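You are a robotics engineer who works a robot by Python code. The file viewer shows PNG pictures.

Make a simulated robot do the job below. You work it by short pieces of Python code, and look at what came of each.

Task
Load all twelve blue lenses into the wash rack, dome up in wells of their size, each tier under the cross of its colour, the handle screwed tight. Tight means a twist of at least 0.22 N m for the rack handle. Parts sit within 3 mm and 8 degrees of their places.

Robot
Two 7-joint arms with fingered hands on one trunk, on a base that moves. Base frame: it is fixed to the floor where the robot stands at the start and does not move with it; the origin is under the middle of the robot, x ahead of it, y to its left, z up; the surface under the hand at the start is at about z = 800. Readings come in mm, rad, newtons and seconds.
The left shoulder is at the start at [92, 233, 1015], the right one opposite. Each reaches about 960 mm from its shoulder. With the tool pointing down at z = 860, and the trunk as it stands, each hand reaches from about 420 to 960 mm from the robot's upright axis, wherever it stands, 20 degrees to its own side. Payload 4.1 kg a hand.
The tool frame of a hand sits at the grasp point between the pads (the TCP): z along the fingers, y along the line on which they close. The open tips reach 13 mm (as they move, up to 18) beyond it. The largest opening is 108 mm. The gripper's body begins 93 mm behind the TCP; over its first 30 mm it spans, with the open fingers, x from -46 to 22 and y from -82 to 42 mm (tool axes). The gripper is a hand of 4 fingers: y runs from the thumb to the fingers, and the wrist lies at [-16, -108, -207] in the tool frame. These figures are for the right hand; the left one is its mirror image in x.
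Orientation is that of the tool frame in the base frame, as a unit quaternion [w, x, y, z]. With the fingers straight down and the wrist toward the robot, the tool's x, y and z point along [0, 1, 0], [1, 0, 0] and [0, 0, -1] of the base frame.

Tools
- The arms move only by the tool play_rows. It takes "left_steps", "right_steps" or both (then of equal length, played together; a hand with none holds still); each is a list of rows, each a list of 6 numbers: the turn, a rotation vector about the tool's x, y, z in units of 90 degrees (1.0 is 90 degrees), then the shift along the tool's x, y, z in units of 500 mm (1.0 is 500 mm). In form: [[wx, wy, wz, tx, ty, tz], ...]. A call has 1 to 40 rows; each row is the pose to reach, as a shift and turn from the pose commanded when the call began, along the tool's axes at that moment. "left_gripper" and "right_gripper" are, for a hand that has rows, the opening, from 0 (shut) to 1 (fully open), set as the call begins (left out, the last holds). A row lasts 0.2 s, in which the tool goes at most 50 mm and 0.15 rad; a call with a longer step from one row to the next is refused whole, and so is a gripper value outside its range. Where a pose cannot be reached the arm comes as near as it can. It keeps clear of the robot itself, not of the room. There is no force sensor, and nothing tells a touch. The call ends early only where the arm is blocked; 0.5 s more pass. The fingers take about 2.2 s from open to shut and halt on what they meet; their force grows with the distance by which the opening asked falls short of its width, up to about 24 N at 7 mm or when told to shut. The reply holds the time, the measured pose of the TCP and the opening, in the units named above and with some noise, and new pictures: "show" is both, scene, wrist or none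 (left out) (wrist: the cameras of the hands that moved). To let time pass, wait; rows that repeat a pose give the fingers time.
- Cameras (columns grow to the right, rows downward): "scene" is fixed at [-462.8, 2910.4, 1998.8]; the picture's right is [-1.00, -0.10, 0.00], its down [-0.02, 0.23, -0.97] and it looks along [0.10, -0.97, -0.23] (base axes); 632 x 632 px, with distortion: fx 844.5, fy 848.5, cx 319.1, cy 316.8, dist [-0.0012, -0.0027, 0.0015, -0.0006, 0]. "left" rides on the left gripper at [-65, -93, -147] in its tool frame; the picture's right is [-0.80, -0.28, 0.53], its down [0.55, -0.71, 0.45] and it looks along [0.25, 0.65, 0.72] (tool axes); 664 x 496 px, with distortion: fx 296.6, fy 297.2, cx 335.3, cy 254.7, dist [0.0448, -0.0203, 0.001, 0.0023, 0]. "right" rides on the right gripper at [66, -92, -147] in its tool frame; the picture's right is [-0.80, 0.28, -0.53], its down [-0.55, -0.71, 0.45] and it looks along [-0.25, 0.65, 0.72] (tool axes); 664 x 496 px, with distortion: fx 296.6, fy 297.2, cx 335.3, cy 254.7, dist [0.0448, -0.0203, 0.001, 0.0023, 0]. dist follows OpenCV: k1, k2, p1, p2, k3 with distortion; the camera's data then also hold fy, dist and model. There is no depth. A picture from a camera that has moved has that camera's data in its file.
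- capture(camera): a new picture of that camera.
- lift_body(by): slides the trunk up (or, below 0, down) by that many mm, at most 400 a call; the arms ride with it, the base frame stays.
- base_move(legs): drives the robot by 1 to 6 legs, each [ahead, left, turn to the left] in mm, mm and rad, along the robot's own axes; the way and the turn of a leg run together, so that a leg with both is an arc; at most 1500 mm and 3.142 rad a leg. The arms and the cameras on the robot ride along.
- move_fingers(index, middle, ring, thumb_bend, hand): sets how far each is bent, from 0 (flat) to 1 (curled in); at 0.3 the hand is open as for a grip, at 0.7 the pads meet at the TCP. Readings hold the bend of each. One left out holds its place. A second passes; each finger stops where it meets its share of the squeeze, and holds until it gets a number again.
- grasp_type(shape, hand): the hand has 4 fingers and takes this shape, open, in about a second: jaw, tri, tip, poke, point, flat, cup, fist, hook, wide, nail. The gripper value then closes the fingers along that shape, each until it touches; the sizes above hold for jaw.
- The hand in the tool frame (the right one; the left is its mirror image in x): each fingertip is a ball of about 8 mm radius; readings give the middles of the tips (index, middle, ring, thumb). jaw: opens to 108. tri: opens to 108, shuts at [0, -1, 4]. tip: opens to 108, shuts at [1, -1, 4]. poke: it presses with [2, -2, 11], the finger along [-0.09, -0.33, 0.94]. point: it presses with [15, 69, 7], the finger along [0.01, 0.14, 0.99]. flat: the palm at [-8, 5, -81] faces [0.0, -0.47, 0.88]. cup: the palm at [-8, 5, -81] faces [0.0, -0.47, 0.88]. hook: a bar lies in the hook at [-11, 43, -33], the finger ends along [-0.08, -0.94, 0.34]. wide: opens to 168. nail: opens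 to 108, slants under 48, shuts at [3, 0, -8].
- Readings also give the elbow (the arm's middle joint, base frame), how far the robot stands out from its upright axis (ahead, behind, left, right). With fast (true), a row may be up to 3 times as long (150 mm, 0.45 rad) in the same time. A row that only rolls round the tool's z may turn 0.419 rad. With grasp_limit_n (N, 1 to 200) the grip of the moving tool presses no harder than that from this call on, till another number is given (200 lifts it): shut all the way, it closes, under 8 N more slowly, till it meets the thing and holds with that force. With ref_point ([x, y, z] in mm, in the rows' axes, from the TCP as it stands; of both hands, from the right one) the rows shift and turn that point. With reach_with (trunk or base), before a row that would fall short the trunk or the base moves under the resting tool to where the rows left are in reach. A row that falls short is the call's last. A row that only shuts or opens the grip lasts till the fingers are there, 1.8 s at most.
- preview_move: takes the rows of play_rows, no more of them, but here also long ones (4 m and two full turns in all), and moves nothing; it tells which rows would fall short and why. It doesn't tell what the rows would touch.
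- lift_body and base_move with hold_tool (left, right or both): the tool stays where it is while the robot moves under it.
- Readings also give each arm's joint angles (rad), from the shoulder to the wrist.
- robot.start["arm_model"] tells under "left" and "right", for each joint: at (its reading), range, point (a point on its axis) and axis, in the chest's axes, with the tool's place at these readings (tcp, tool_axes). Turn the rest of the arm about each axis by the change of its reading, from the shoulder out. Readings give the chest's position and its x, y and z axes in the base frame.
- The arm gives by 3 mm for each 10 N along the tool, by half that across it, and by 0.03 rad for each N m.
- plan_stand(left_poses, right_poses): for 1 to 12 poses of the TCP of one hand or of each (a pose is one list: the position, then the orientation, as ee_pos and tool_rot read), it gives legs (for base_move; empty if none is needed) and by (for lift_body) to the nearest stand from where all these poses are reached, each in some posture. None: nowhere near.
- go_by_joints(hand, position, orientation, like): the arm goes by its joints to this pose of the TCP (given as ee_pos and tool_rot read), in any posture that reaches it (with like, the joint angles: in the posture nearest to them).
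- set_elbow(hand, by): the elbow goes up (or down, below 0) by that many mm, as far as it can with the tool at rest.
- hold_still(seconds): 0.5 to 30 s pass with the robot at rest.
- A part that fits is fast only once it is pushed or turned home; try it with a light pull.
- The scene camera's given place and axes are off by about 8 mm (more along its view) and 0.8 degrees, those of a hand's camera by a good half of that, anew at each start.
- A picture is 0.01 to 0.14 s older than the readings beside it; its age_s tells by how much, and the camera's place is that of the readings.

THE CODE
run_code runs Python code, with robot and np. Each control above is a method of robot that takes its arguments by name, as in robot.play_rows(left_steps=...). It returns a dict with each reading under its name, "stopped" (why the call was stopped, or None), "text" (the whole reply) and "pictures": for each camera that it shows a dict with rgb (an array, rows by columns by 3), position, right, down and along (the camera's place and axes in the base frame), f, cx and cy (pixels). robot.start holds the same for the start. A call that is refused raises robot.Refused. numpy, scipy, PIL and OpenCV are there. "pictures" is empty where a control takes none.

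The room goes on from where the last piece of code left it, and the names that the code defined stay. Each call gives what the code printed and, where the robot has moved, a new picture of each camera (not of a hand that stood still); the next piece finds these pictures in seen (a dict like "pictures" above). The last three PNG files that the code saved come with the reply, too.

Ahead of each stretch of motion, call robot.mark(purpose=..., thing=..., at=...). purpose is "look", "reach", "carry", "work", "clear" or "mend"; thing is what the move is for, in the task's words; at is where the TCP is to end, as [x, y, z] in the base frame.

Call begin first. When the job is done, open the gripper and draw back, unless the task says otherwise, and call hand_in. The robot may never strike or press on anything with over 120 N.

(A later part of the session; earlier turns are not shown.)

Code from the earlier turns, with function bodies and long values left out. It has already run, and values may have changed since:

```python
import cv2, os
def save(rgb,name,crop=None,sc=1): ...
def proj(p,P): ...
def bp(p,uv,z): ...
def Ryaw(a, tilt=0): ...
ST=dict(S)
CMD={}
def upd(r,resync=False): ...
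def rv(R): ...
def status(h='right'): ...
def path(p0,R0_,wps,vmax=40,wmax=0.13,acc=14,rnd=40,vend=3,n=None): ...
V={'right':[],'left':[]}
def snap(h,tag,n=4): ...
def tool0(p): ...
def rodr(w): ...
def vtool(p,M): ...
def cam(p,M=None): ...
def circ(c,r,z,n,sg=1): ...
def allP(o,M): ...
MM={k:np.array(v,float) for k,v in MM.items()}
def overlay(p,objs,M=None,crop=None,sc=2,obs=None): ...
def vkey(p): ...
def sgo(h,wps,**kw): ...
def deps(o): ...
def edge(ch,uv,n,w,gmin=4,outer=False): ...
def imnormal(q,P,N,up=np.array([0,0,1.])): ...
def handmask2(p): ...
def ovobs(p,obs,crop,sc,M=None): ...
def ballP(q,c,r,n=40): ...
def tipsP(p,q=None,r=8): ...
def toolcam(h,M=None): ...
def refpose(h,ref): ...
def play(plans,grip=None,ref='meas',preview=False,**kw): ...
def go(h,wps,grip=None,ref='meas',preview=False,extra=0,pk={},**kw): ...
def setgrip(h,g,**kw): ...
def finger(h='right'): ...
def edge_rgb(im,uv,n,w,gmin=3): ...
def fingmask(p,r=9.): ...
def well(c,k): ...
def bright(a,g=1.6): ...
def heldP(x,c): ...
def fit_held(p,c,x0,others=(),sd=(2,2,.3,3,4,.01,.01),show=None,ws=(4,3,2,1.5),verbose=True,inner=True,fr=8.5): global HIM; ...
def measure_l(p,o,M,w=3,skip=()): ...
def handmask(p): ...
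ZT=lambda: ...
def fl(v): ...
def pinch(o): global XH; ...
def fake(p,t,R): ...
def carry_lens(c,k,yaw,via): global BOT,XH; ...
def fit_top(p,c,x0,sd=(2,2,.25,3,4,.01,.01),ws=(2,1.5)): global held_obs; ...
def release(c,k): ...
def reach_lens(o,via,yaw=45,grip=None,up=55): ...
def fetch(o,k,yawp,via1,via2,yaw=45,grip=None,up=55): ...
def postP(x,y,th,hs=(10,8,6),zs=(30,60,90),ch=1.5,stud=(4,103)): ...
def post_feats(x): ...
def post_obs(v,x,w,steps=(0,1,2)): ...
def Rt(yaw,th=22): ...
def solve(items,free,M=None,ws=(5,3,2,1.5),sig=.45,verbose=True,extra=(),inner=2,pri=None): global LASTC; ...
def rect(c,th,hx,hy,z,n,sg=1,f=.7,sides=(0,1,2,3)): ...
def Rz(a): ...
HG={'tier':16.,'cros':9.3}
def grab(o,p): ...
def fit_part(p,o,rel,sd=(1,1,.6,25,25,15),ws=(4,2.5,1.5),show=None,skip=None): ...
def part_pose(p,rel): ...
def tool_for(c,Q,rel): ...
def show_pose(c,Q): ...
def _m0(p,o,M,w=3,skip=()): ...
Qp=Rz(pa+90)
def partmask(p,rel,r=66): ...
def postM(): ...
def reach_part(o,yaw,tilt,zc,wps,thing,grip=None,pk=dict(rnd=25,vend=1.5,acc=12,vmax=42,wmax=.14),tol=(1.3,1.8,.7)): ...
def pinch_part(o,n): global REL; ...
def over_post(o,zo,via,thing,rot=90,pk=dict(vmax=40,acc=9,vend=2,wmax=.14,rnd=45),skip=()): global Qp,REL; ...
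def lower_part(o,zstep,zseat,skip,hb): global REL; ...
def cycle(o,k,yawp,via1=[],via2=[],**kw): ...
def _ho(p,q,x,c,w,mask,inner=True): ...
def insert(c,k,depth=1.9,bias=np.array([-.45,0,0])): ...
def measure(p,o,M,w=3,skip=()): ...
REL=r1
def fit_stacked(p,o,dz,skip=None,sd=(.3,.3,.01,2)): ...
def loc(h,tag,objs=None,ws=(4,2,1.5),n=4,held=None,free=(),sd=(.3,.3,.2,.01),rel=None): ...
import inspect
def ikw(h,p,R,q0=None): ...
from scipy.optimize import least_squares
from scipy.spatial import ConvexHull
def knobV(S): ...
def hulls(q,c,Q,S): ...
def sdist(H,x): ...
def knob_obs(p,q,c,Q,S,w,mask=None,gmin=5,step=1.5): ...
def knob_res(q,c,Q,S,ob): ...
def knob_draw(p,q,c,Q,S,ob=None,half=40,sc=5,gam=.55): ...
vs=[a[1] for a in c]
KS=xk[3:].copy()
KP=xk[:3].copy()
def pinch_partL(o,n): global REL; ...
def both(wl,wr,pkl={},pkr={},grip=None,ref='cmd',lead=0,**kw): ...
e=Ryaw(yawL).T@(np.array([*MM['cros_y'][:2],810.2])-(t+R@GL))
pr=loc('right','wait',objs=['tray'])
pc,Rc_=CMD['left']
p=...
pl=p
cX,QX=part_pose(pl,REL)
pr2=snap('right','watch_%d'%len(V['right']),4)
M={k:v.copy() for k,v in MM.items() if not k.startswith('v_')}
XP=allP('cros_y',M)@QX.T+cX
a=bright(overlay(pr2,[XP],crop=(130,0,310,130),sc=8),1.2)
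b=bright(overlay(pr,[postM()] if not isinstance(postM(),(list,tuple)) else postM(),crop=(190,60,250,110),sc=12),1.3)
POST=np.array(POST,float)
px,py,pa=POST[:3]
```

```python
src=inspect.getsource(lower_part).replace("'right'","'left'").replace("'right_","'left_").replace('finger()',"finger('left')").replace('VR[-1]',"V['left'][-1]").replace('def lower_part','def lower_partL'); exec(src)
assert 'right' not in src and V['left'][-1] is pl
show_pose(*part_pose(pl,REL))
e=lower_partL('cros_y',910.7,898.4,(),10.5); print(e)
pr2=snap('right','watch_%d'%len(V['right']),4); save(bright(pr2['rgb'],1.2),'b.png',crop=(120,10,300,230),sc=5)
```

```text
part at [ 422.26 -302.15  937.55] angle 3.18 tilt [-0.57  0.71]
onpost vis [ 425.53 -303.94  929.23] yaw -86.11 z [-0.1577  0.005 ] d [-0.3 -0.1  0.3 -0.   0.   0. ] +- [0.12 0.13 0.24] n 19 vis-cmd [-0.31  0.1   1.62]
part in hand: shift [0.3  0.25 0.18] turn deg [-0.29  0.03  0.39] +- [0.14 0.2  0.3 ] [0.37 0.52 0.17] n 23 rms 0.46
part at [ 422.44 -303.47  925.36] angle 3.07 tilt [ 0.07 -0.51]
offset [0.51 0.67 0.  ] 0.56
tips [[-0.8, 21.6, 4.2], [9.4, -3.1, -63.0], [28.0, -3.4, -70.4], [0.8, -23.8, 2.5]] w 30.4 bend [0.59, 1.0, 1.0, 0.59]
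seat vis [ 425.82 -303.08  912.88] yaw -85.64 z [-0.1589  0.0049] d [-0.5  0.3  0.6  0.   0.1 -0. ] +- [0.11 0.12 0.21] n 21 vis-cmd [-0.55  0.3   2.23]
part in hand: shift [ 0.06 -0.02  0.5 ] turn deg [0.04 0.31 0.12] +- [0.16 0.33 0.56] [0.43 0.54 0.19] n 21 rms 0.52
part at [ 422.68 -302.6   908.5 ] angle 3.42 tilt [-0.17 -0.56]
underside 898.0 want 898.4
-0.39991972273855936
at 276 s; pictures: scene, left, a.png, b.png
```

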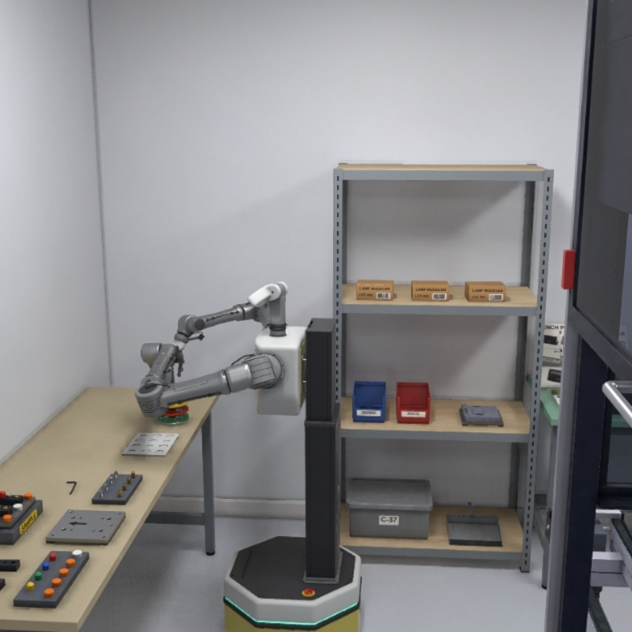

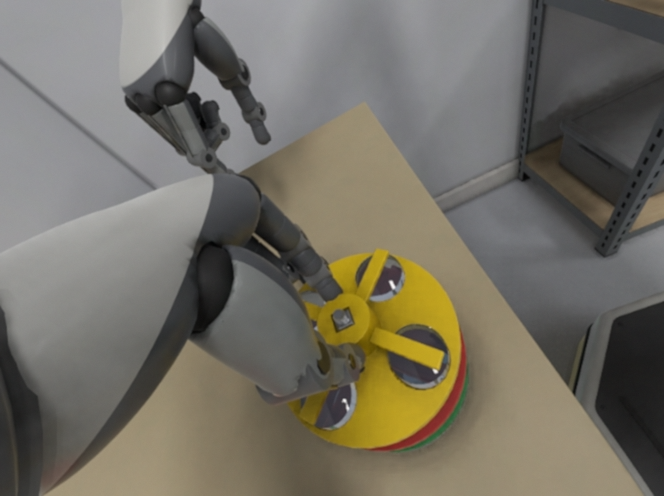

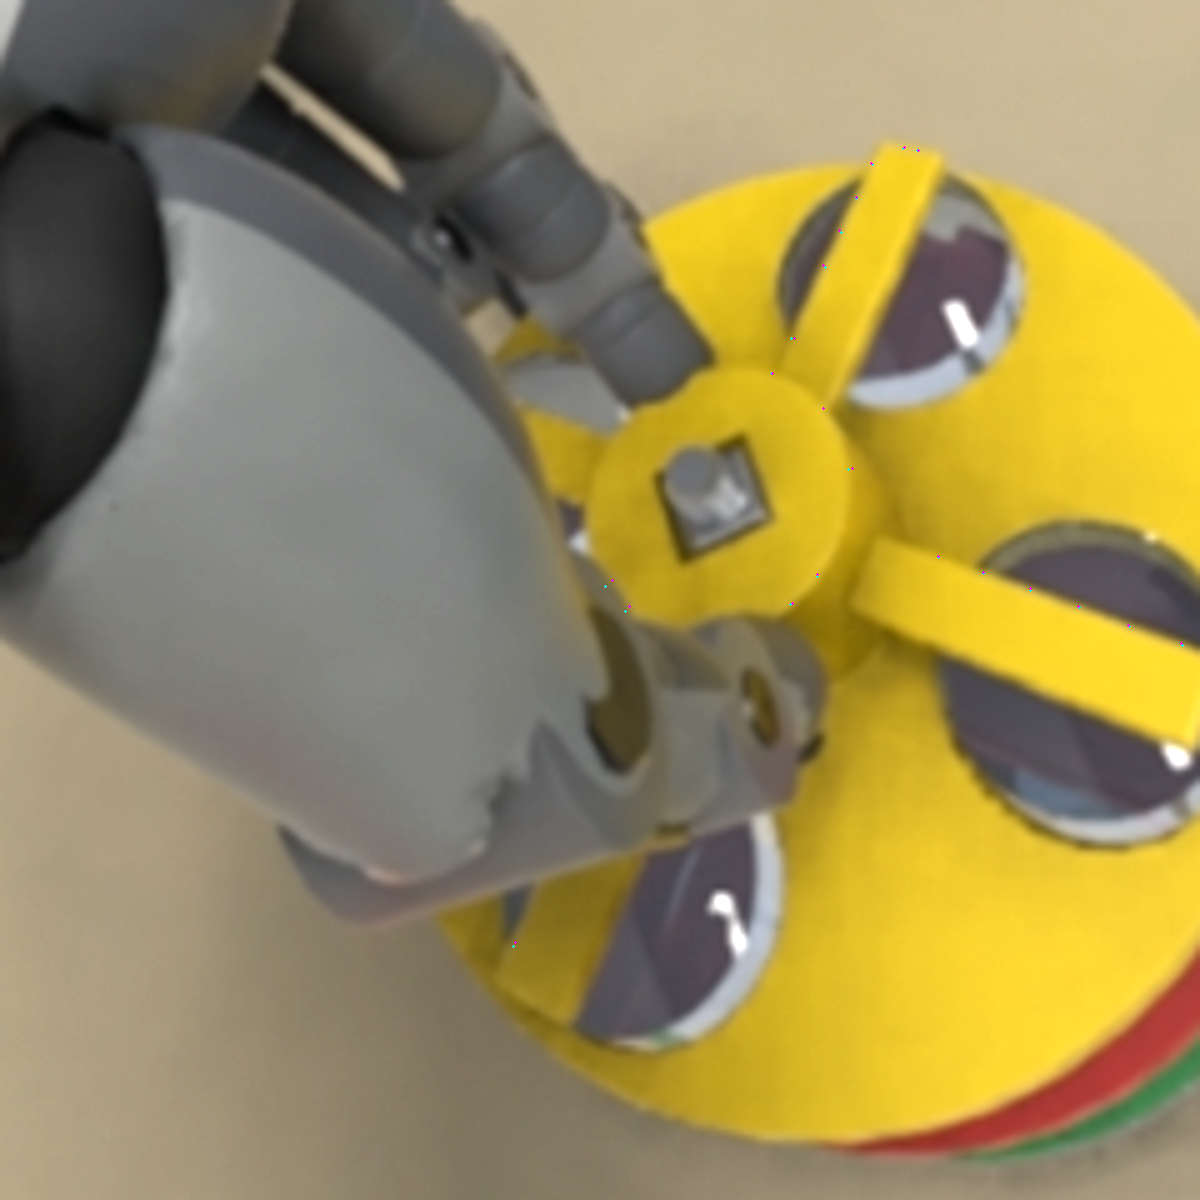

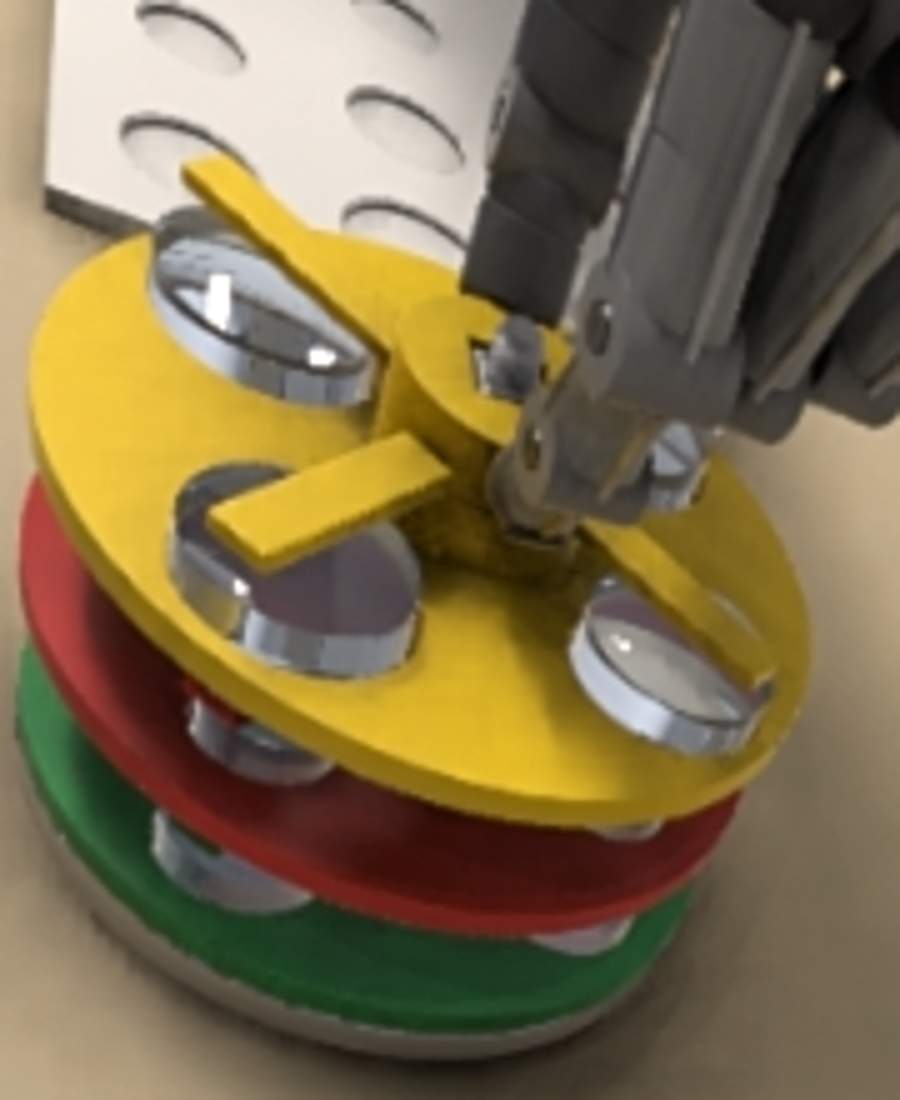

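```python
LW=np.array([450,-120,905.])
robot.mark(purpose='clear',thing='yellow cross',at=fl(LW))
setgrip('left',.44); finger('left')
plr=loc('left','rel',rel=REL); fit_stacked(plr,'cros_y',98.,sd=(.5,.5,2,2))
GT=np.array([-.6,.8,3.7]); Rh=Ryaw(42); th_=np.array([KP[0],KP[1],824.5])-Rh@GT
robot.mark(purpose='reach',thing='rack handle',at=fl(th_))
upd(robot.grasp_type(shape='tri',hand='right')); finger()
pc,Rc_=CMD['left']
wl=[(pc+[0,0,45],Rc_),(LW+[-5,-40,45],Rt(-88,-2)),(LW,Ryaw(-90))]
wr=[(th_+[0,-10,85],Rh),(th_+[0,0,30],Rh)]
both(wl,wr,dict(rnd=35,vend=2,acc=12,vmax=42),dict(rnd=35,vend=1.5,acc=8,vmax=25),grip={'right':.47},lead=4)
status('left'); status('right'); finger(); print(ST['left_elbow'],ST['right_elbow'])
p=loc('right','hover'); q=cam(p)
save(np.hstack([bright(overlay(p,tipsP(p),crop=(230,250,410,430),sc=4),1.2),knob_draw(p,q,np.array([KP[0],KP[1],800.2]),Rz(KP[2]),KS,half=45,sc=8)]),'a.png')
```

```text
tips [[0.2, 30.6, 4.3], [8.9, -4.7, -51.8], [26.9, -7.9, -60.9], [3.1, -31.8, 3.0]] w 46.6 bend [0.52, 0.94, 0.96, 0.53]
rel vis [ 425.9  -303.15  912.66] yaw -85.64 z [-0.159   0.0051] d [-0.6  0.3  0.5  0.   0.1 -0. ] +- [0.11 0.11 0.21] n 20 vis-cmd [-0.47  0.23  2.01]
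cros_y [ 422.84 -302.72    3.48   97.54] +- [0.14 0.26 0.13 0.49] (28, np.float64(0.31287042078844307))
tips [[9.1, 60.0, 4.2], [-8.3, 54.8, 3.9], [-27.3, -6.8, -59.7], [-7.2, -60.3, 2.1]] w 98.8 bend [0.31, 0.35, 0.95, 0.33]
left t 281.5 pos [ 449.4 -118.6  907.7] yaw -89.8 z-axis [ 0.    -0.004 -1.   ] meas-cmd [-0.6  1.4  2.7] [-0.004  0.     0.004] grip 47.1 q [ 1.06  0.84 -0.87  2.12  1.54 -1.2  -0.18]
right t 281.5 pos [ 462.1 -413.3  858.7] yaw 42.2 z-axis [-0.002  0.001 -1.   ] meas-cmd [-0.6 -1.5  0.5] [0.001 0.002 0.004] grip 50.7 q [ 0.84  1.4  -1.03  2.3   1.1  -0.82  0.48]
tips [[9.4, 33.0, 3.9], [-11.0, 33.5, 4.1], [-27.2, -8.1, -60.0], [-3.2, -34.1, 2.4]] w 50.7 bend [0.51, 0.51, 0.95, 0.5]
[313.4, 289.2, 1036.0] [155.8, -744.0, 1105.3]
hover vis [ 461.5  -411.95  858.45] yaw 42.15 z [-0.0014 -0.0006] d [-0.3  1.2 -0.5 -0.3 -0.3 -0.6] +- [0.1  0.12 0.15] n 48 vis-cmd [-1.16 -0.16  0.25]
at 281 s; pictures: scene, right, left, a.png
```

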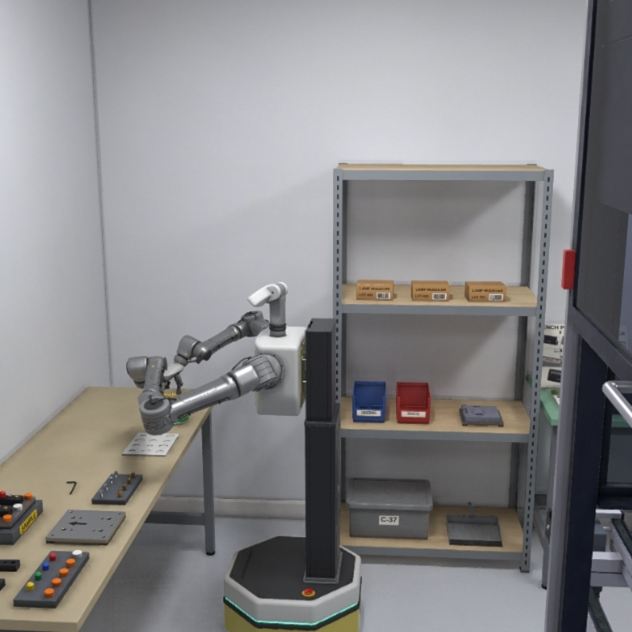

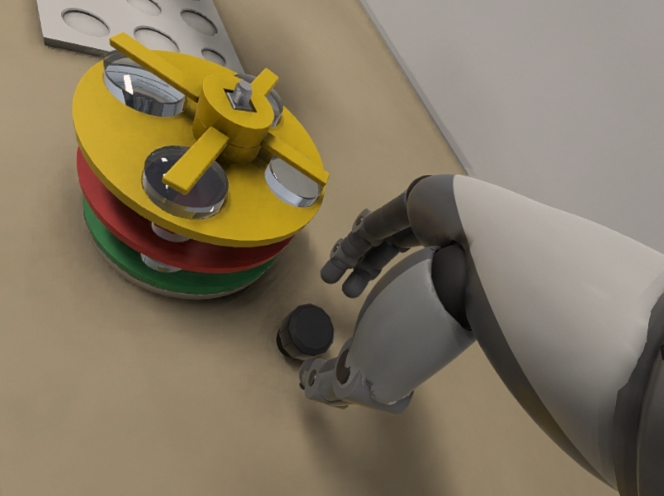

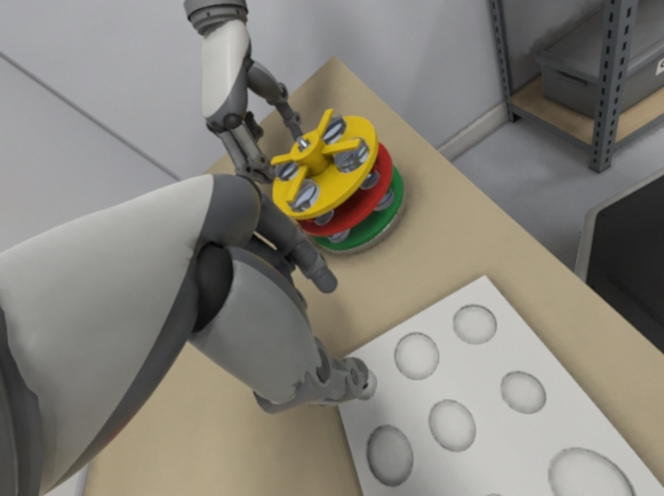

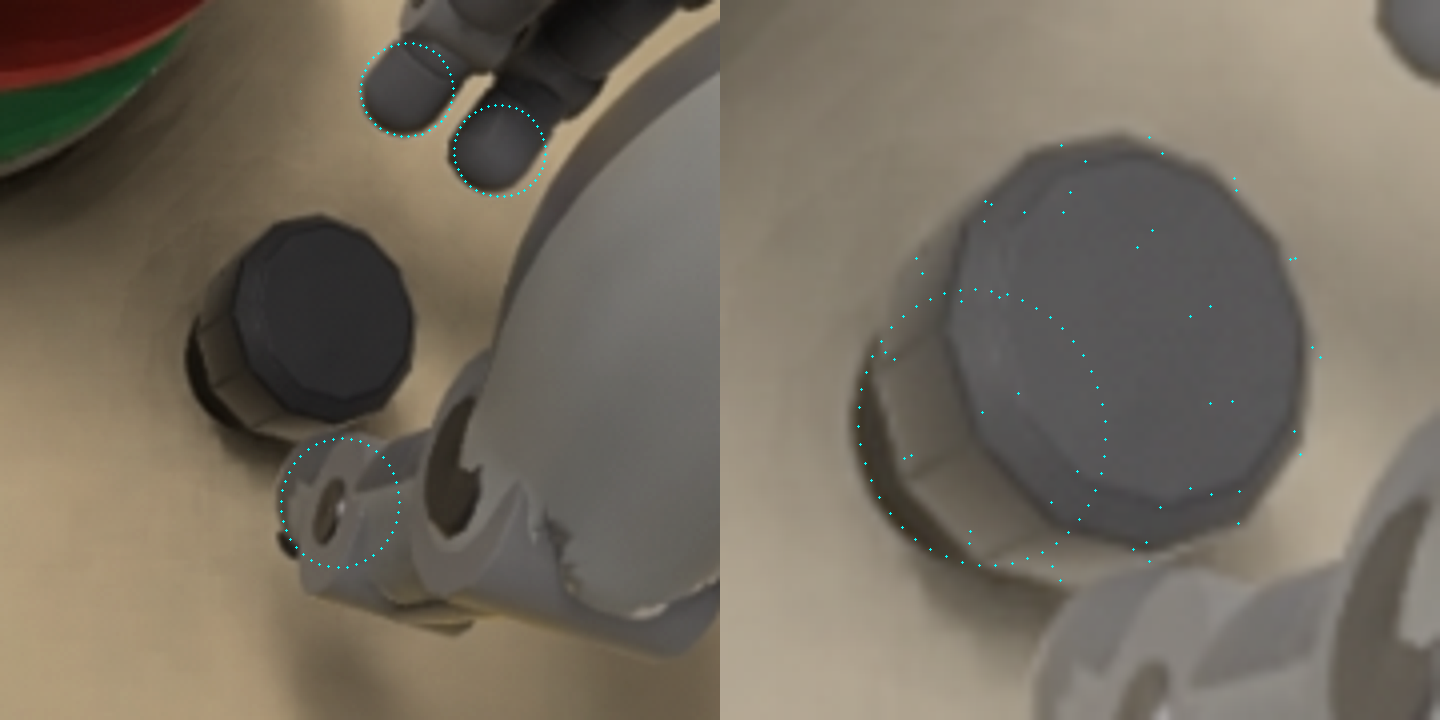

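```python
ph=p; u0=proj(q,(np.array([KP[0],KP[1],800.2+KS[1]*.6]))[None])[0]; o0=np.array([int(u0[0])-45,int(u0[1])-45])
pk_=np.array([(1033,152),(1123,133),(1212,165),(1280,242),(1309,343),(1299,443),(1243,520),(1155,549),(1058,517),(978,430),(947,320),(968,218)],float)-[720,0]
uvk=(pk_+.5)/8-.5+o0
P=bp(q,uvk,832.); cc=P.mean(0); print(cc,np.round(np.linalg.norm(P-cc,axis=1),1),np.round(np.degrees(np.arctan2(*(P-cc)[:,1::-1].T))%30,1))
def ring_obs(p,q,c,Q,S,w,mask=None,gmin=2.5):
    """edges of the chamfer's lower ring, on the side that faces the camera"""
    head=knobV(S)[0][12:24]@Q.T+c; uv=proj(q,head); H=hulls(q,c,Q,S)[0]; ch=-255*(p['rgb'].astype(np.float32).mean(2)/255)**.8; cen=uv.mean(0); out=[]
    for i in range(12):
        a,b=uv[i],uv[(i+1)%12]; d=(b-a)/np.linalg.norm(b-a); n=np.array([d[1],-d[0]]); n*=np.sign(n@(a-cen))
        for s in np.linspace(.08,.92,7):
            u=a+(b-a)*s
            if sdist(H,u[None])[0]>-2.5 or (mask is not None and mask[int(u[1]+.5),int(u[0]+.5)]): continue
            e=edge(ch,u,n,w,gmin)
            if e is not None: out.append((2,*e))
    return np.array(out).reshape(-1,3)
def knob_res(q,c,Q,S,ob):
    Hs=hulls(q,c,Q,S)+[ConvexHull(proj(q,knobV(S)[0][12:24]@Q.T+c))]; r=np.zeros(len(ob))
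    for j in (0,1,2):
        m=ob[:,0]==j
        if m.any(): r[m]=sdist(Hs[j],ob[m,1:])
    return r
def fmask(p,r=10.5):
    q=cam(p); m=np.zeros((496,664),np.uint8); t,R=vtool(p,MM)
    for tp in p['tips'][[0,1,3]]:
        pts=np.vstack([proj(q,ballP(q,t+R@(tp+d),r)) for d in (np.zeros(3),np.array([0,np.sign(tp[1])*8,-25]))]); cv2.fillConvexPoly(m,cv2.convexHull(pts.astype(np.int32)),1)
    cv2.fillPoly(m,[np.array([[664,150],[440,240],[385,262],[362,295],[352,330],[336,350],[330,400],[664,496]],np.int32)],1)
    return m>0
vs2=vs+[pr,ph]; qs2=[cam(v) for v in vs2]; ms=[None]*6+[fmask(ph)]
ph0=np.degrees(np.angle(np.mean(np.exp(12j*np.arctan2(*(P-cc)[:,1::-1].T)))))/12
xk=np.r_[cc[:2],ph0,KS]; dv=np.zeros((7,2))
for w in (3,2,1.5,1.5):
    pose=lambda x,i:(np.array([x[0]+x[9+2*i],x[1]+x[10+2*i],800.2]),Rz(x[2]),x[3:9])
    x=np.r_[xk,dv.ravel()]
    obs=[np.vstack([knob_obs(v,qq,*pose(x,i),w,mask=m,gmin=8),ring_obs(v,qq,*pose(x,i),w,mask=m)]) for i,(v,qq,m) in enumerate(zip(vs2,qs2,ms))]
    f=lambda x:np.r_[np.concatenate([knob_res(qq,*pose(x,i),o) for i,(qq,o) in enumerate(zip(qs2,obs))]),(x[7]-1.5)*.5,x[9:]*1.5]
    s=least_squares(f,x,loss='soft_l1',f_scale=.3); xk=s.x[:9]; dv=s.x[9:].reshape(-1,2)
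print(np.round(xk,2),np.round(dv,2).tolist(),'rms %.2f'%s.fun.std(),len(s.fun))
KS=xk[3:].copy(); KP=np.r_[xk[:2]+dv[6],xk[2]]
save(np.hstack([knob_draw(vs2[i],qs2[i],*pose(s.x,i),obs[i],half=40,sc=6) for i in (0,5,6)]),'a.png')
```

```text
[ 462.81680531 -411.47766605  832.        ] [17.6 17.6 17.8 17.6 17.3 17.6 17.7 17.6 17.4 17.4 17.5 17.7] [10.4  9.6  9.6  9.3  8.7  9.   9.3 10.2 10.4  8.8  8.9  9.6]
[ 463.15 -411.95   10.79   18.11   35.5    17.14    4.54    1.63   12.58] [[0.15, -0.2], [0.18, -0.15], [0.17, -0.02], [-0.18, 0.18], [-0.19, 0.25], [0.08, -0.35], [-0.42, 0.31]] rms 0.39 661
at 281 s; pictures: a.png
```

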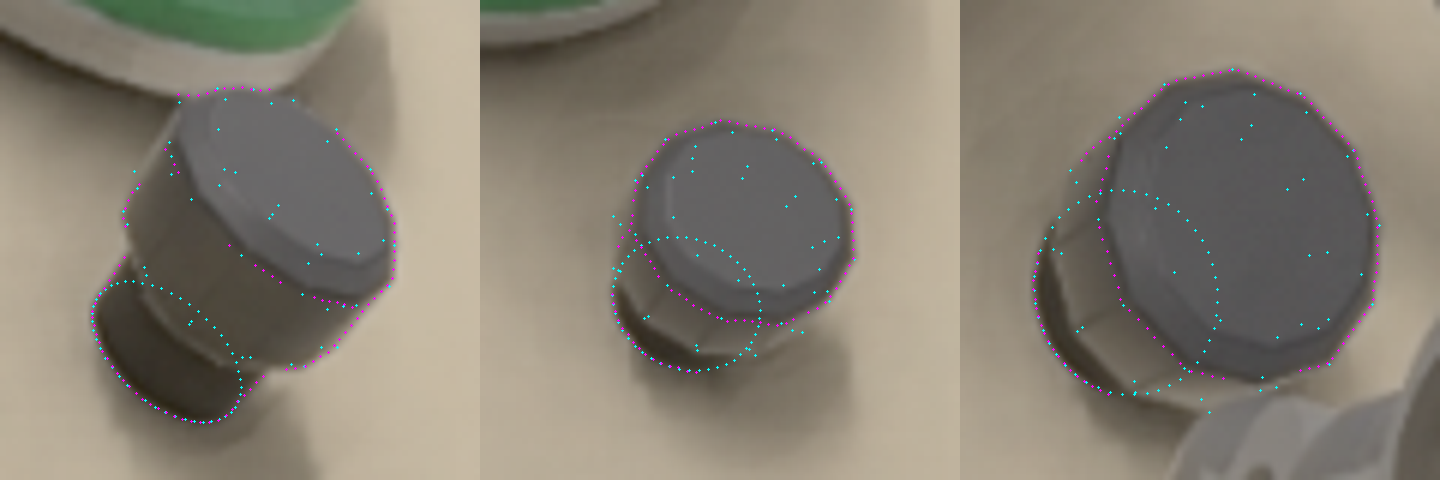

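```python
KS=np.array([17.6,34.5,16,2.6,1.6,12.6]); KP=np.array([462.8,-411.55,9.5])
t,R=vtool(ph,MM); Rh=Ryaw(42); cK=np.array([KP[0],KP[1],824.5]); tg=cK-Rh@GT
sgo('right',[(tg+[0,0,12],Rh),(tg,Rh)],ref='vis',pk=dict(vmax=14,acc=8,vend=1.5,rnd=4))
p=loc('right','pregrip'); t,R=vtool(p,MM); e=R.T@(cK-(t+R@GT)); print('err',np.round(e,2)); finger()
def fit_knob(p,c,Q,sd=(1.5,1.5,1,2,2,8),ws=(3,2,1.5),ring=True,mask=None,gmin=8):
    q=cam(p); m=fmask(p) if mask is None else mask; x=np.zeros(6); sd=np.array(sd,float); mid=np.array([0,0,24.])
    def pose(x):
        Qn=rodr(np.radians(x[3:]))@Q; return c+Q@mid+x[:3]-Qn@mid,Qn
    for w in ws:
        ob=knob_obs(p,q,*pose(x),KS,w,mask=m,gmin=gmin,step=1.)
        if ring: ob=np.vstack([ob,ring_obs(p,q,*pose(x),KS,w,mask=m)])
        s=least_squares(lambda x:np.r_[knob_res(q,*pose(x),KS,ob)/.35,x/sd],x,loss='soft_l1',f_scale=1.); x=s.x
    C=np.linalg.inv(s.jac.T@s.jac); cn,Qn=pose(x)
    print('knob at',np.round(cn,2),'phase %.1f'%(np.degrees(np.arctan2(Qn[1,0],Qn[0,0]))),'tilt',np.round(np.degrees(Qn[:2,2]),2),'+-',np.round(np.sqrt(np.diag(C)),2),'n',len(ob),'rms %.2f'%(s.fun[:-6].std()*.35))
    return cn,Qn,knob_draw(p,q,cn,Qn,KS,ob,half=45,sc=8)
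c1,Q1,im1=fit_knob(p,np.array([KP[0],KP[1],800.2]),Rz(KP[2]),sd=(1.5,1.5,.1,.1,.1,4))
e=R.T@(c1+[0,0,24.3]-(t+R@GT)); print('err',np.round(e,2))
if np.abs(e).max()<2:
    setgrip('right',0,grasp_limit_n=14); finger()
    p=loc('right','pinch'); c2,Q2,im2=fit_knob(p,c1,Q1,sd=(1.5,1.5,.2,1,1,10)); save(np.hstack([im1,im2]),'a.png')
    t,R=vtool(p,MM); print('in hand',np.round(R.T@(c2+Q2@[0,0,24.3]-t),2))
else: save(im1,'a.png')
```

```text
pregrip vis [ 463.59 -410.66  828.91] yaw 42.16 z [-0.0018  0.0004] d [-0.2  0.9  0.4 -0.2  0.2 -0.3] +- [0.11 0.12 0.13] n 30 vis-cmd [0.59 0.8  0.96]
err [ 0.47 -1.98  0.71]
tips [[9.4, 33.0, 3.9], [-11.0, 33.5, 4.1], [-27.2, -8.1, -60.0], [-3.2, -34.1, 2.4]] w 50.7 bend [0.51, 0.51, 0.95, 0.5]
knob at [ 462.79 -411.45  800.49] phase 5.9 tilt [-1.72  0.05] +- [0.16 0.06 0.25 0.09 0.15 0.75] n 117 rms 0.39
err [ 0.55 -1.92  0.42]
tips [[8.8, 20.5, 4.7], [-9.8, 20.8, 4.2], [-26.4, -6.6, -61.7], [-2.3, -25.1, 3.4]] w 29.0 bend [0.6, 0.6, 0.96, 0.57]
pinch vis [ 463.47 -410.57  829.26] yaw 42.16 z [-0.0013  0.0009] d [-0.2  0.9  0.3  0.1  0.1 -0.2] +- [0.1  0.12 0.13] n 31 vis-cmd [0.46 0.88 1.31]
knob at [ 462.51 -411.88  800.48] phase 2.3 tilt [-1.8   0.54] +- [0.13 0.1  0.2  0.42 0.2  2.03] n 58 rms 0.42
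in hand [ 0.35 -1.99  4.5 ]
at 284 s; pictures: scene, right, a.png
```

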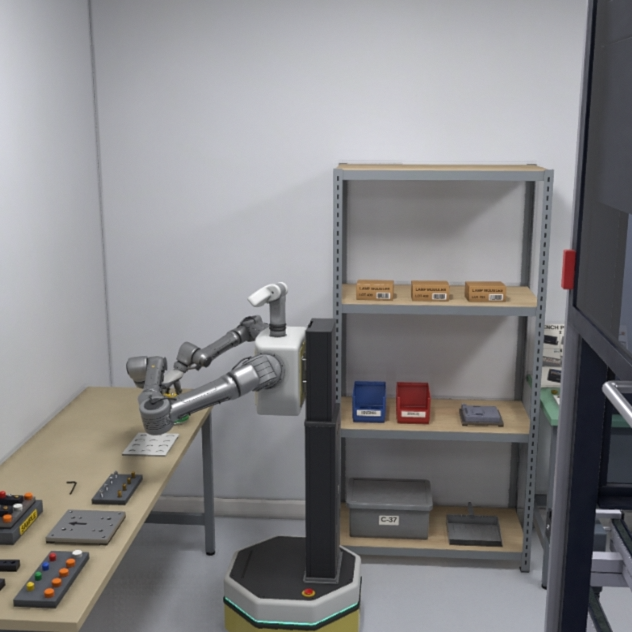

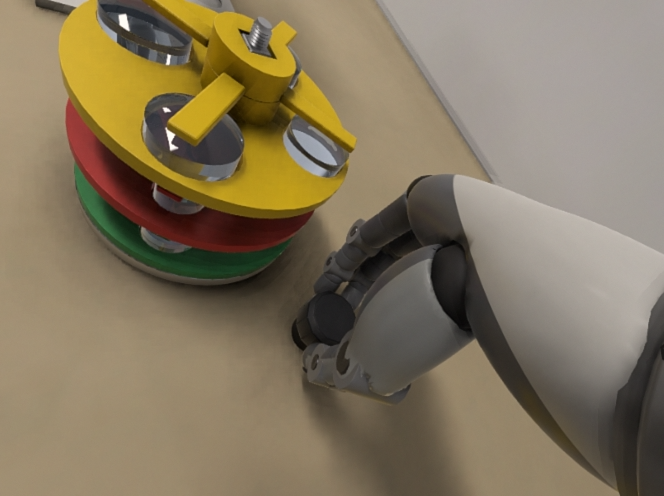

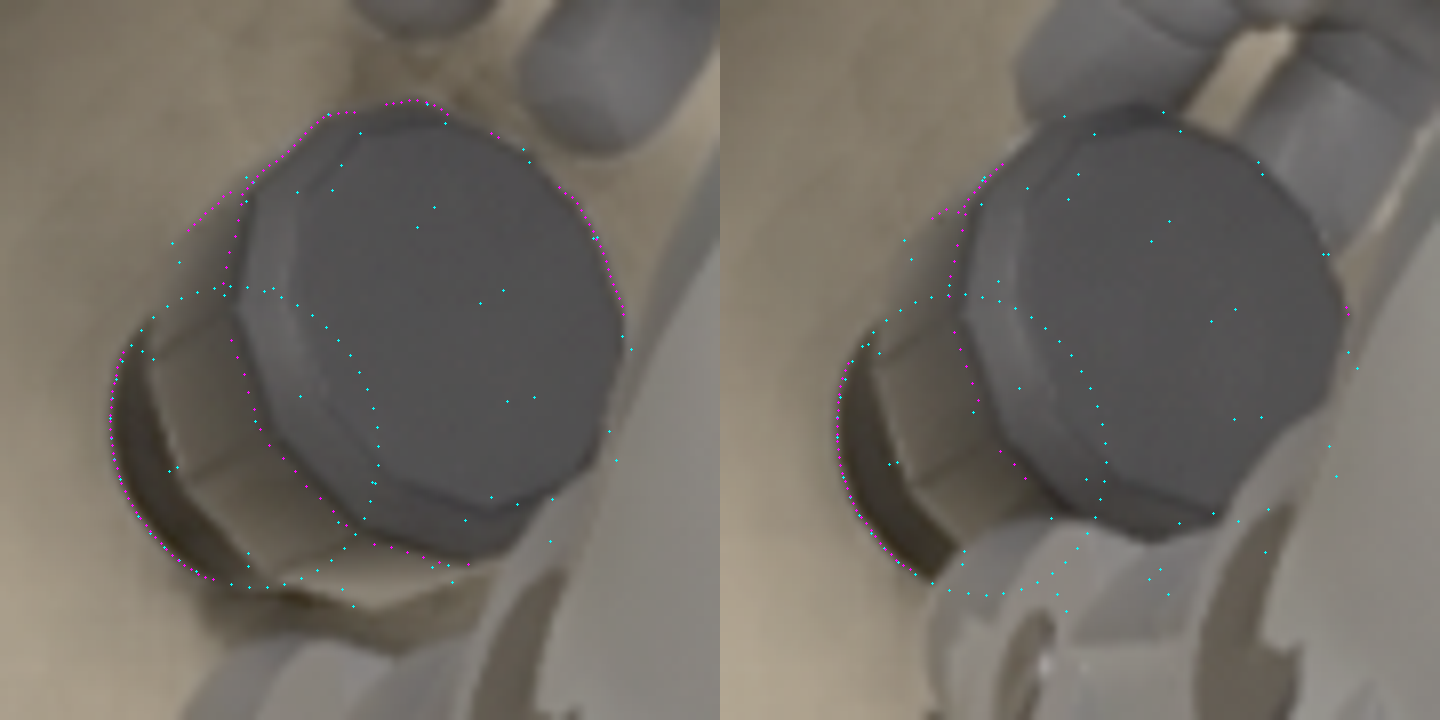

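```python
pp=p; t,R=vtool(pp,MM); KB=np.array([462.5,-411.85,800.2]); KREL=(R.T@(KB-t),R.T@Rz(8)); print(KREL[0])
SP=np.vstack([circ((px,py),4,z,16)[0] for z in (911,918.3)])
plw=loc('left','watch'); 
a=bright(overlay(pp,[SP],crop=(235,8,285,63),sc=13),1.3); b=bright(overlay(ph,[SP],crop=(217,68,267,123),sc=13),1.3)
save(np.hstack([a,b]),'a.png')
save(bright(overlay(plw,[SP],crop=(260,95,410,260),sc=7),1.2),'b.png')
```

```text
[-0.34194038 -1.56024355 29.06376434]
watch vis [ 450.33 -119.64  906.75] yaw -89.90 z [ 0.0008 -0.0041] d [ 0.8 -0.1 -0.4  0.1 -0.6 -1.4] +- [0.11 0.19 0.22] n 40 vis-cmd [0.33 0.36 1.75]
at 284 s; pictures: a.png, b.png
```

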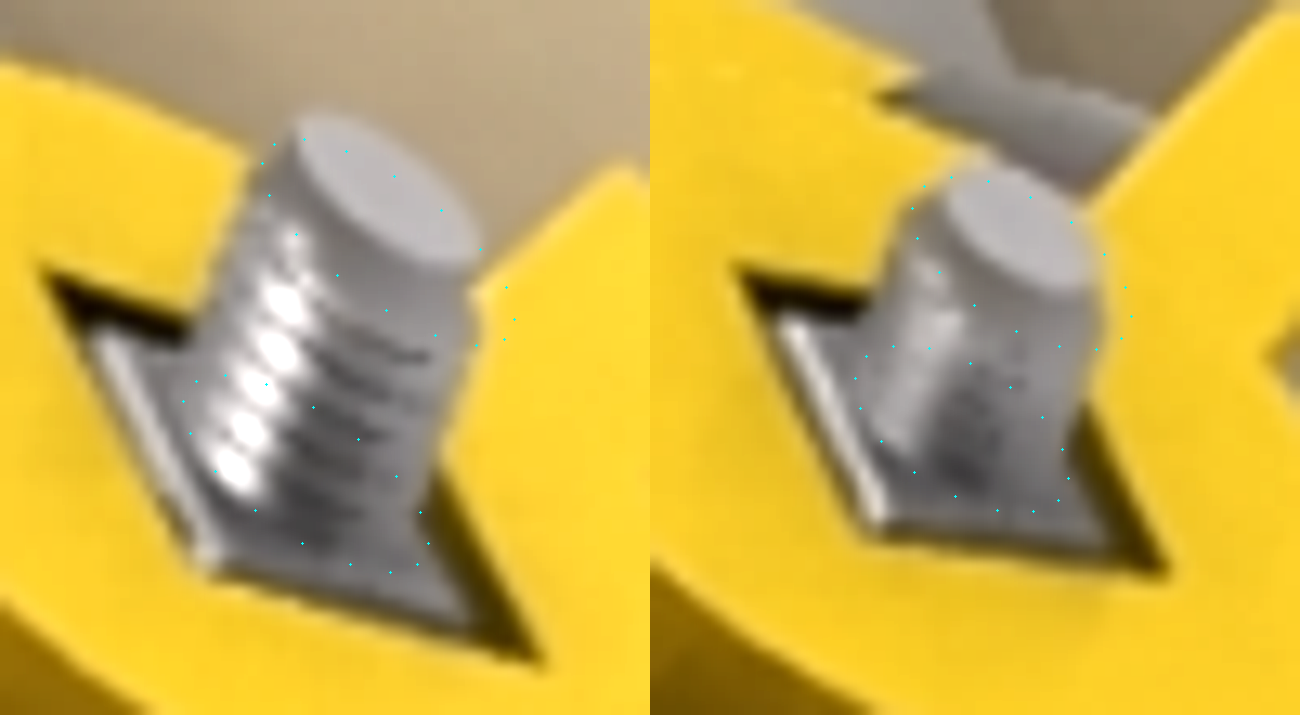

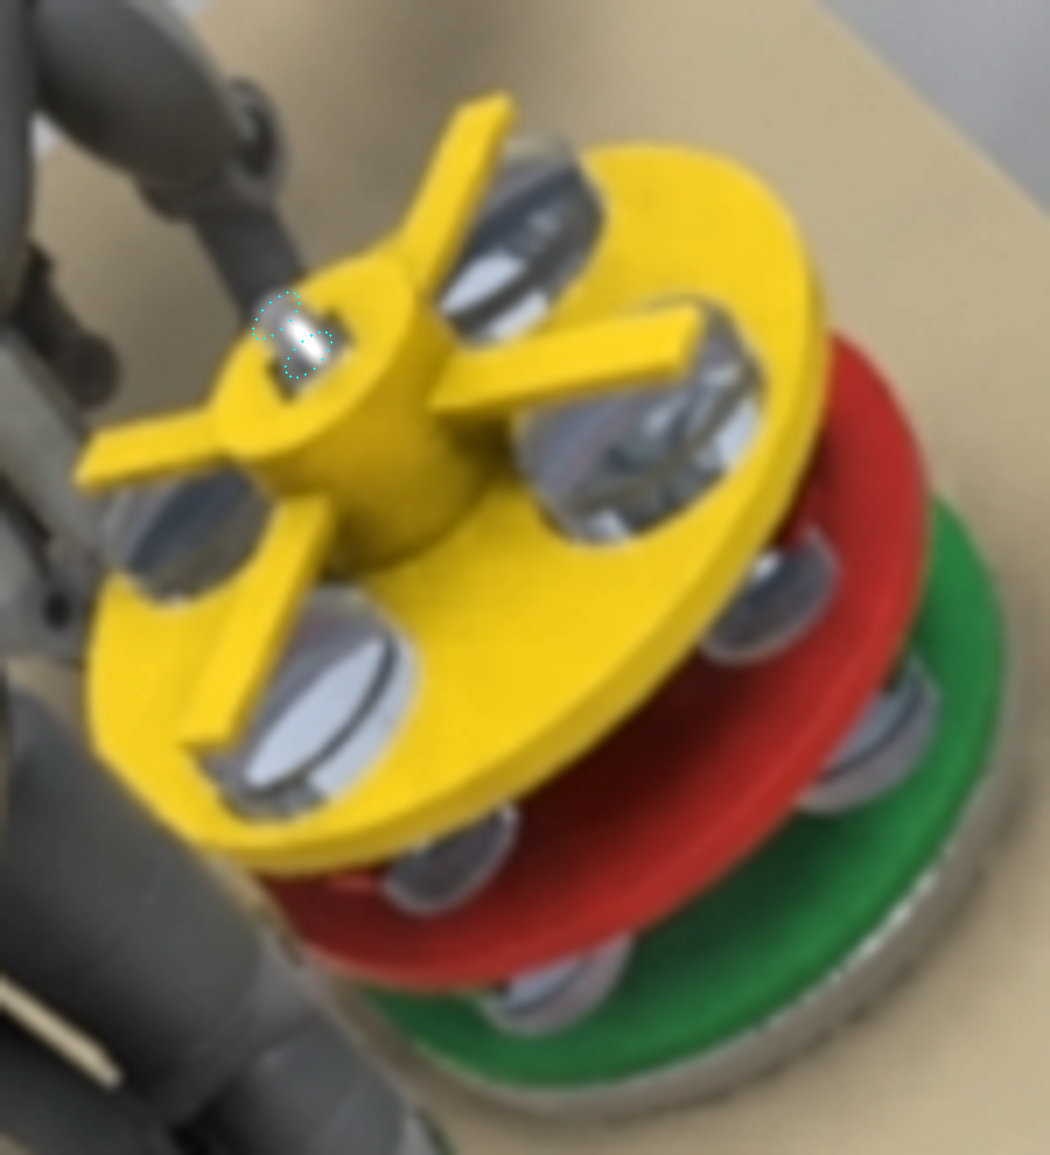

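```python
def tool_knob(cb,yaw): 
    R=Ryaw(yaw); return np.array(cb,float)-R@KREL[0],R
pc,Rc_=CMD['right']
def rows_long(poses): return play({'right':poses},None,'cmd',True)
for hi,lo in ((210,60),(240,60),(210,45),(210,30)):
    poses=[(pc+[0,0,130],Rc_),(np.array([445,-360,985.]),Ryaw(120)),tool_knob([px,py,945],180),tool_knob([px,py,920],hi)]+[tool_knob([px,py,915],a) for a in list(np.linspace(hi,lo,7)[1:])+list(np.linspace(lo,hi,7)[1:])+list(np.linspace(hi,lo,7)[1:])]
    print(hi,lo,rows_long(poses)[:420])
```

```text
210 60 every row is in reach
right fingertips at the last pose, as now bent (base frame): [[425.0, -279.0, 939.0], [442.0, -288.0, 940.0], [443.0, -322.0, 1006.0], [413.0, -324.0, 941.0]]
240 60 right hand would fall short: row 4, 5, 16, 17 (row 4: joint 3, 4 at its end (1 is at the shoulder); short by 10.0 mm and 2.199 rad; another posture of the arm reaches the last pose; with reach_with the robot looks for a place from which the rows are in reach)
right fingertips at the last pose, as now bent (base frame): [[425.0, -279.0, 939.0], [442.0, -288.0, 940.0], [443.0, -322.0, 1006.0], [413.0, -324.0, 941.0]]
210 45 every row is in reach
right fingertips at the last pose, as now bent (base frame): [[431.0, -281.0, 939.0], [446.0, -294.0, 940.0], [437.0, -326.0, 1006.0], [407.0, -320.0, 941.0]]
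210 30 every row is in reach
right fingertips at the last pose, as now bent (base frame): [[437.0, -284.0, 939.0], [447.0, -300.0, 940.0], [431.0, -329.0, 1006.0], [403.0, -316.0, 941.0]]
at 284 s; pictures: scene
```

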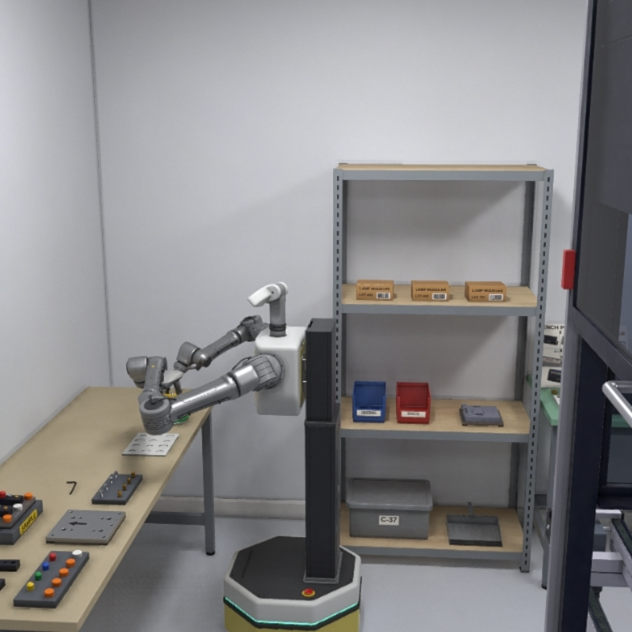

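```python
T2=tool_knob([px,py,923.0],210)
robot.mark(purpose='carry',thing='rack handle onto the stud',at=fl(tool_knob([px,py,917],210)[0]))
wps=[(pc+[0,0,120],Rc_),(np.array([443,-355,980.]),Ryaw(125)),tool_knob([px,py,945],210),T2]
pk=dict(vmax=42,wmax=.145,acc=12,vend=2,rnd=35); print(len(path(*CMD['right'],wps,**pk)))
sgo('right',wps,ref='cmd',pk=pk); status(); finger(); print(ST['right_elbow'])
MASKR=20; STACK={'tier_y'}; MM['tier_y']=np.array([423.1,-302.9,pa,78.1])
p=loc('right','overstud'); t,R=vtool(p,MM); cK,QK=t+R@KREL[0],R@KREL[1]; print('knob bottom',np.round(cK,2))
def watchL():
    w=snap('left','watch_%d'%len(V['left']),5); return w
w=watchL(); w['tool0']=tool0(plw); MM[vkey(w)]=MM[vkey(plw)].copy()
save(np.hstack([knob_draw(p,cam(p),cK,QK,KS,half=45,sc=8),knob_draw(w,cam(w),cK,QK,KS,half=36,sc=10)]),'a.png')
```

```text
28
right t 290.4 pos [ 421.7 -303.8  953.3] yaw -150.0 z-axis [-0.003 -0.001 -1.   ] meas-cmd [-0.1  0.1  1.2] [-0.001  0.003 -0.   ] grip 26.5 q [ 1.76  0.82 -1.53  1.86  2.29 -1.81 -2.32]
tips [[9.1, 19.2, 3.4], [-10.7, 20.4, 4.0], [-27.3, -4.0, -71.4], [-2.2, -24.1, 2.9]] w 26.5 bend [0.61, 0.61, 1.0, 0.58]
[341.8, -525.7, 1249.8]
overstud vis [ 420.61 -304.01  952.62] yaw -150.00 z [-0.0018 -0.001 ] d [-1.1 -0.4 -0.1  0.   0.1 -0.1] +- [0.18 0.1  0.23] n 25 vis-cmd [-1.16 -0.14  0.56]
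knob bottom [ 421.74 -302.97  923.55]
at 290 s; pictures: scene, right, a.png
```

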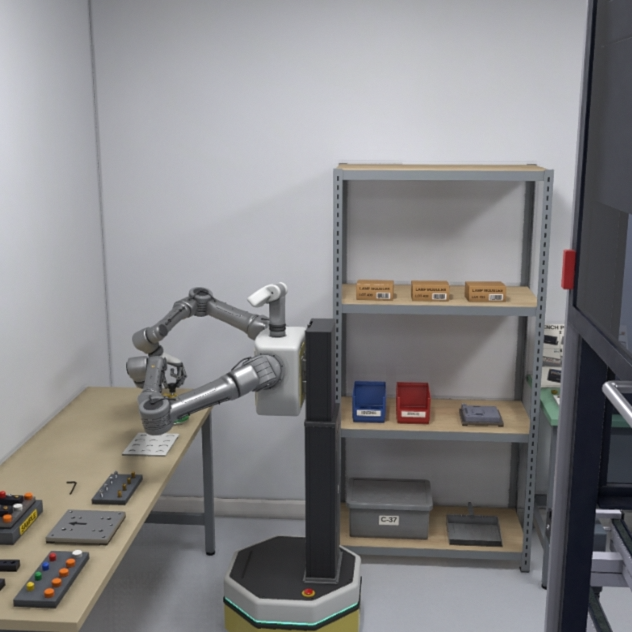

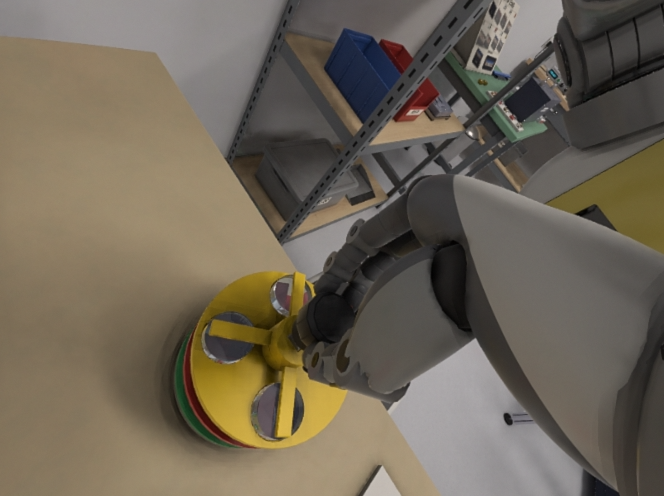

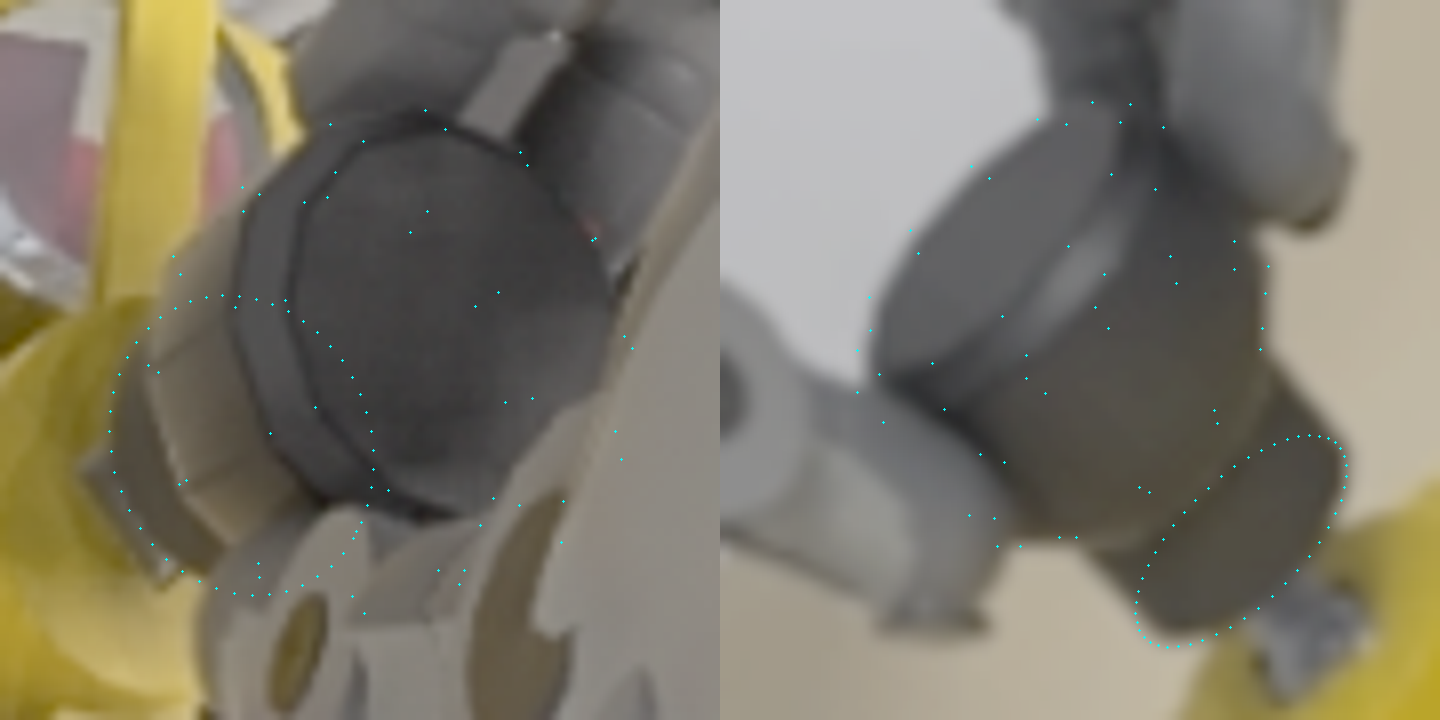

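```python
AX=np.array([422.95,-302.8])
play({'right':[tool_knob([*AX,z],210) for z in (922.2,920.3,918.7,917.5)]},ref='vis'); finger()
def look2(tag):
    global cK,QK,w
    p=loc('right',tag); t,R=vtool(p,MM); cK,QK=t+R@KREL[0],R@KREL[1]; print('knob bottom by hand',np.round(cK,2))
    w=watchL(); w['tool0']=tool0(plw); MM[vkey(w)]=MM[vkey(plw)].copy()
    save(np.hstack([knob_draw(p,cam(p),cK,QK,KS,half=45,sc=8),knob_draw(w,cam(w),cK,QK,KS,half=36,sc=10)]),'a.png'); return p
p=look2('onstud')
```

```text
tips [[9.1, 19.2, 3.4], [-10.7, 20.4, 4.0], [-27.3, -4.0, -71.4], [-2.2, -24.1, 2.9]] w 27.5 bend [0.61, 0.61, 1.0, 0.58]
onstud vis [ 422.19 -303.44  946.16] yaw -150.02 z [-0.0022 -0.0011] d [-0.2 -0.8 -0.4 -0.2 -0.1 -0.1] +- [0.18 0.1  0.22] n 23 vis-cmd [-0.74  0.29  0.16]
knob bottom by hand [ 423.31 -302.4   917.1 ]
at 292 s; pictures: scene, right, a.png
```

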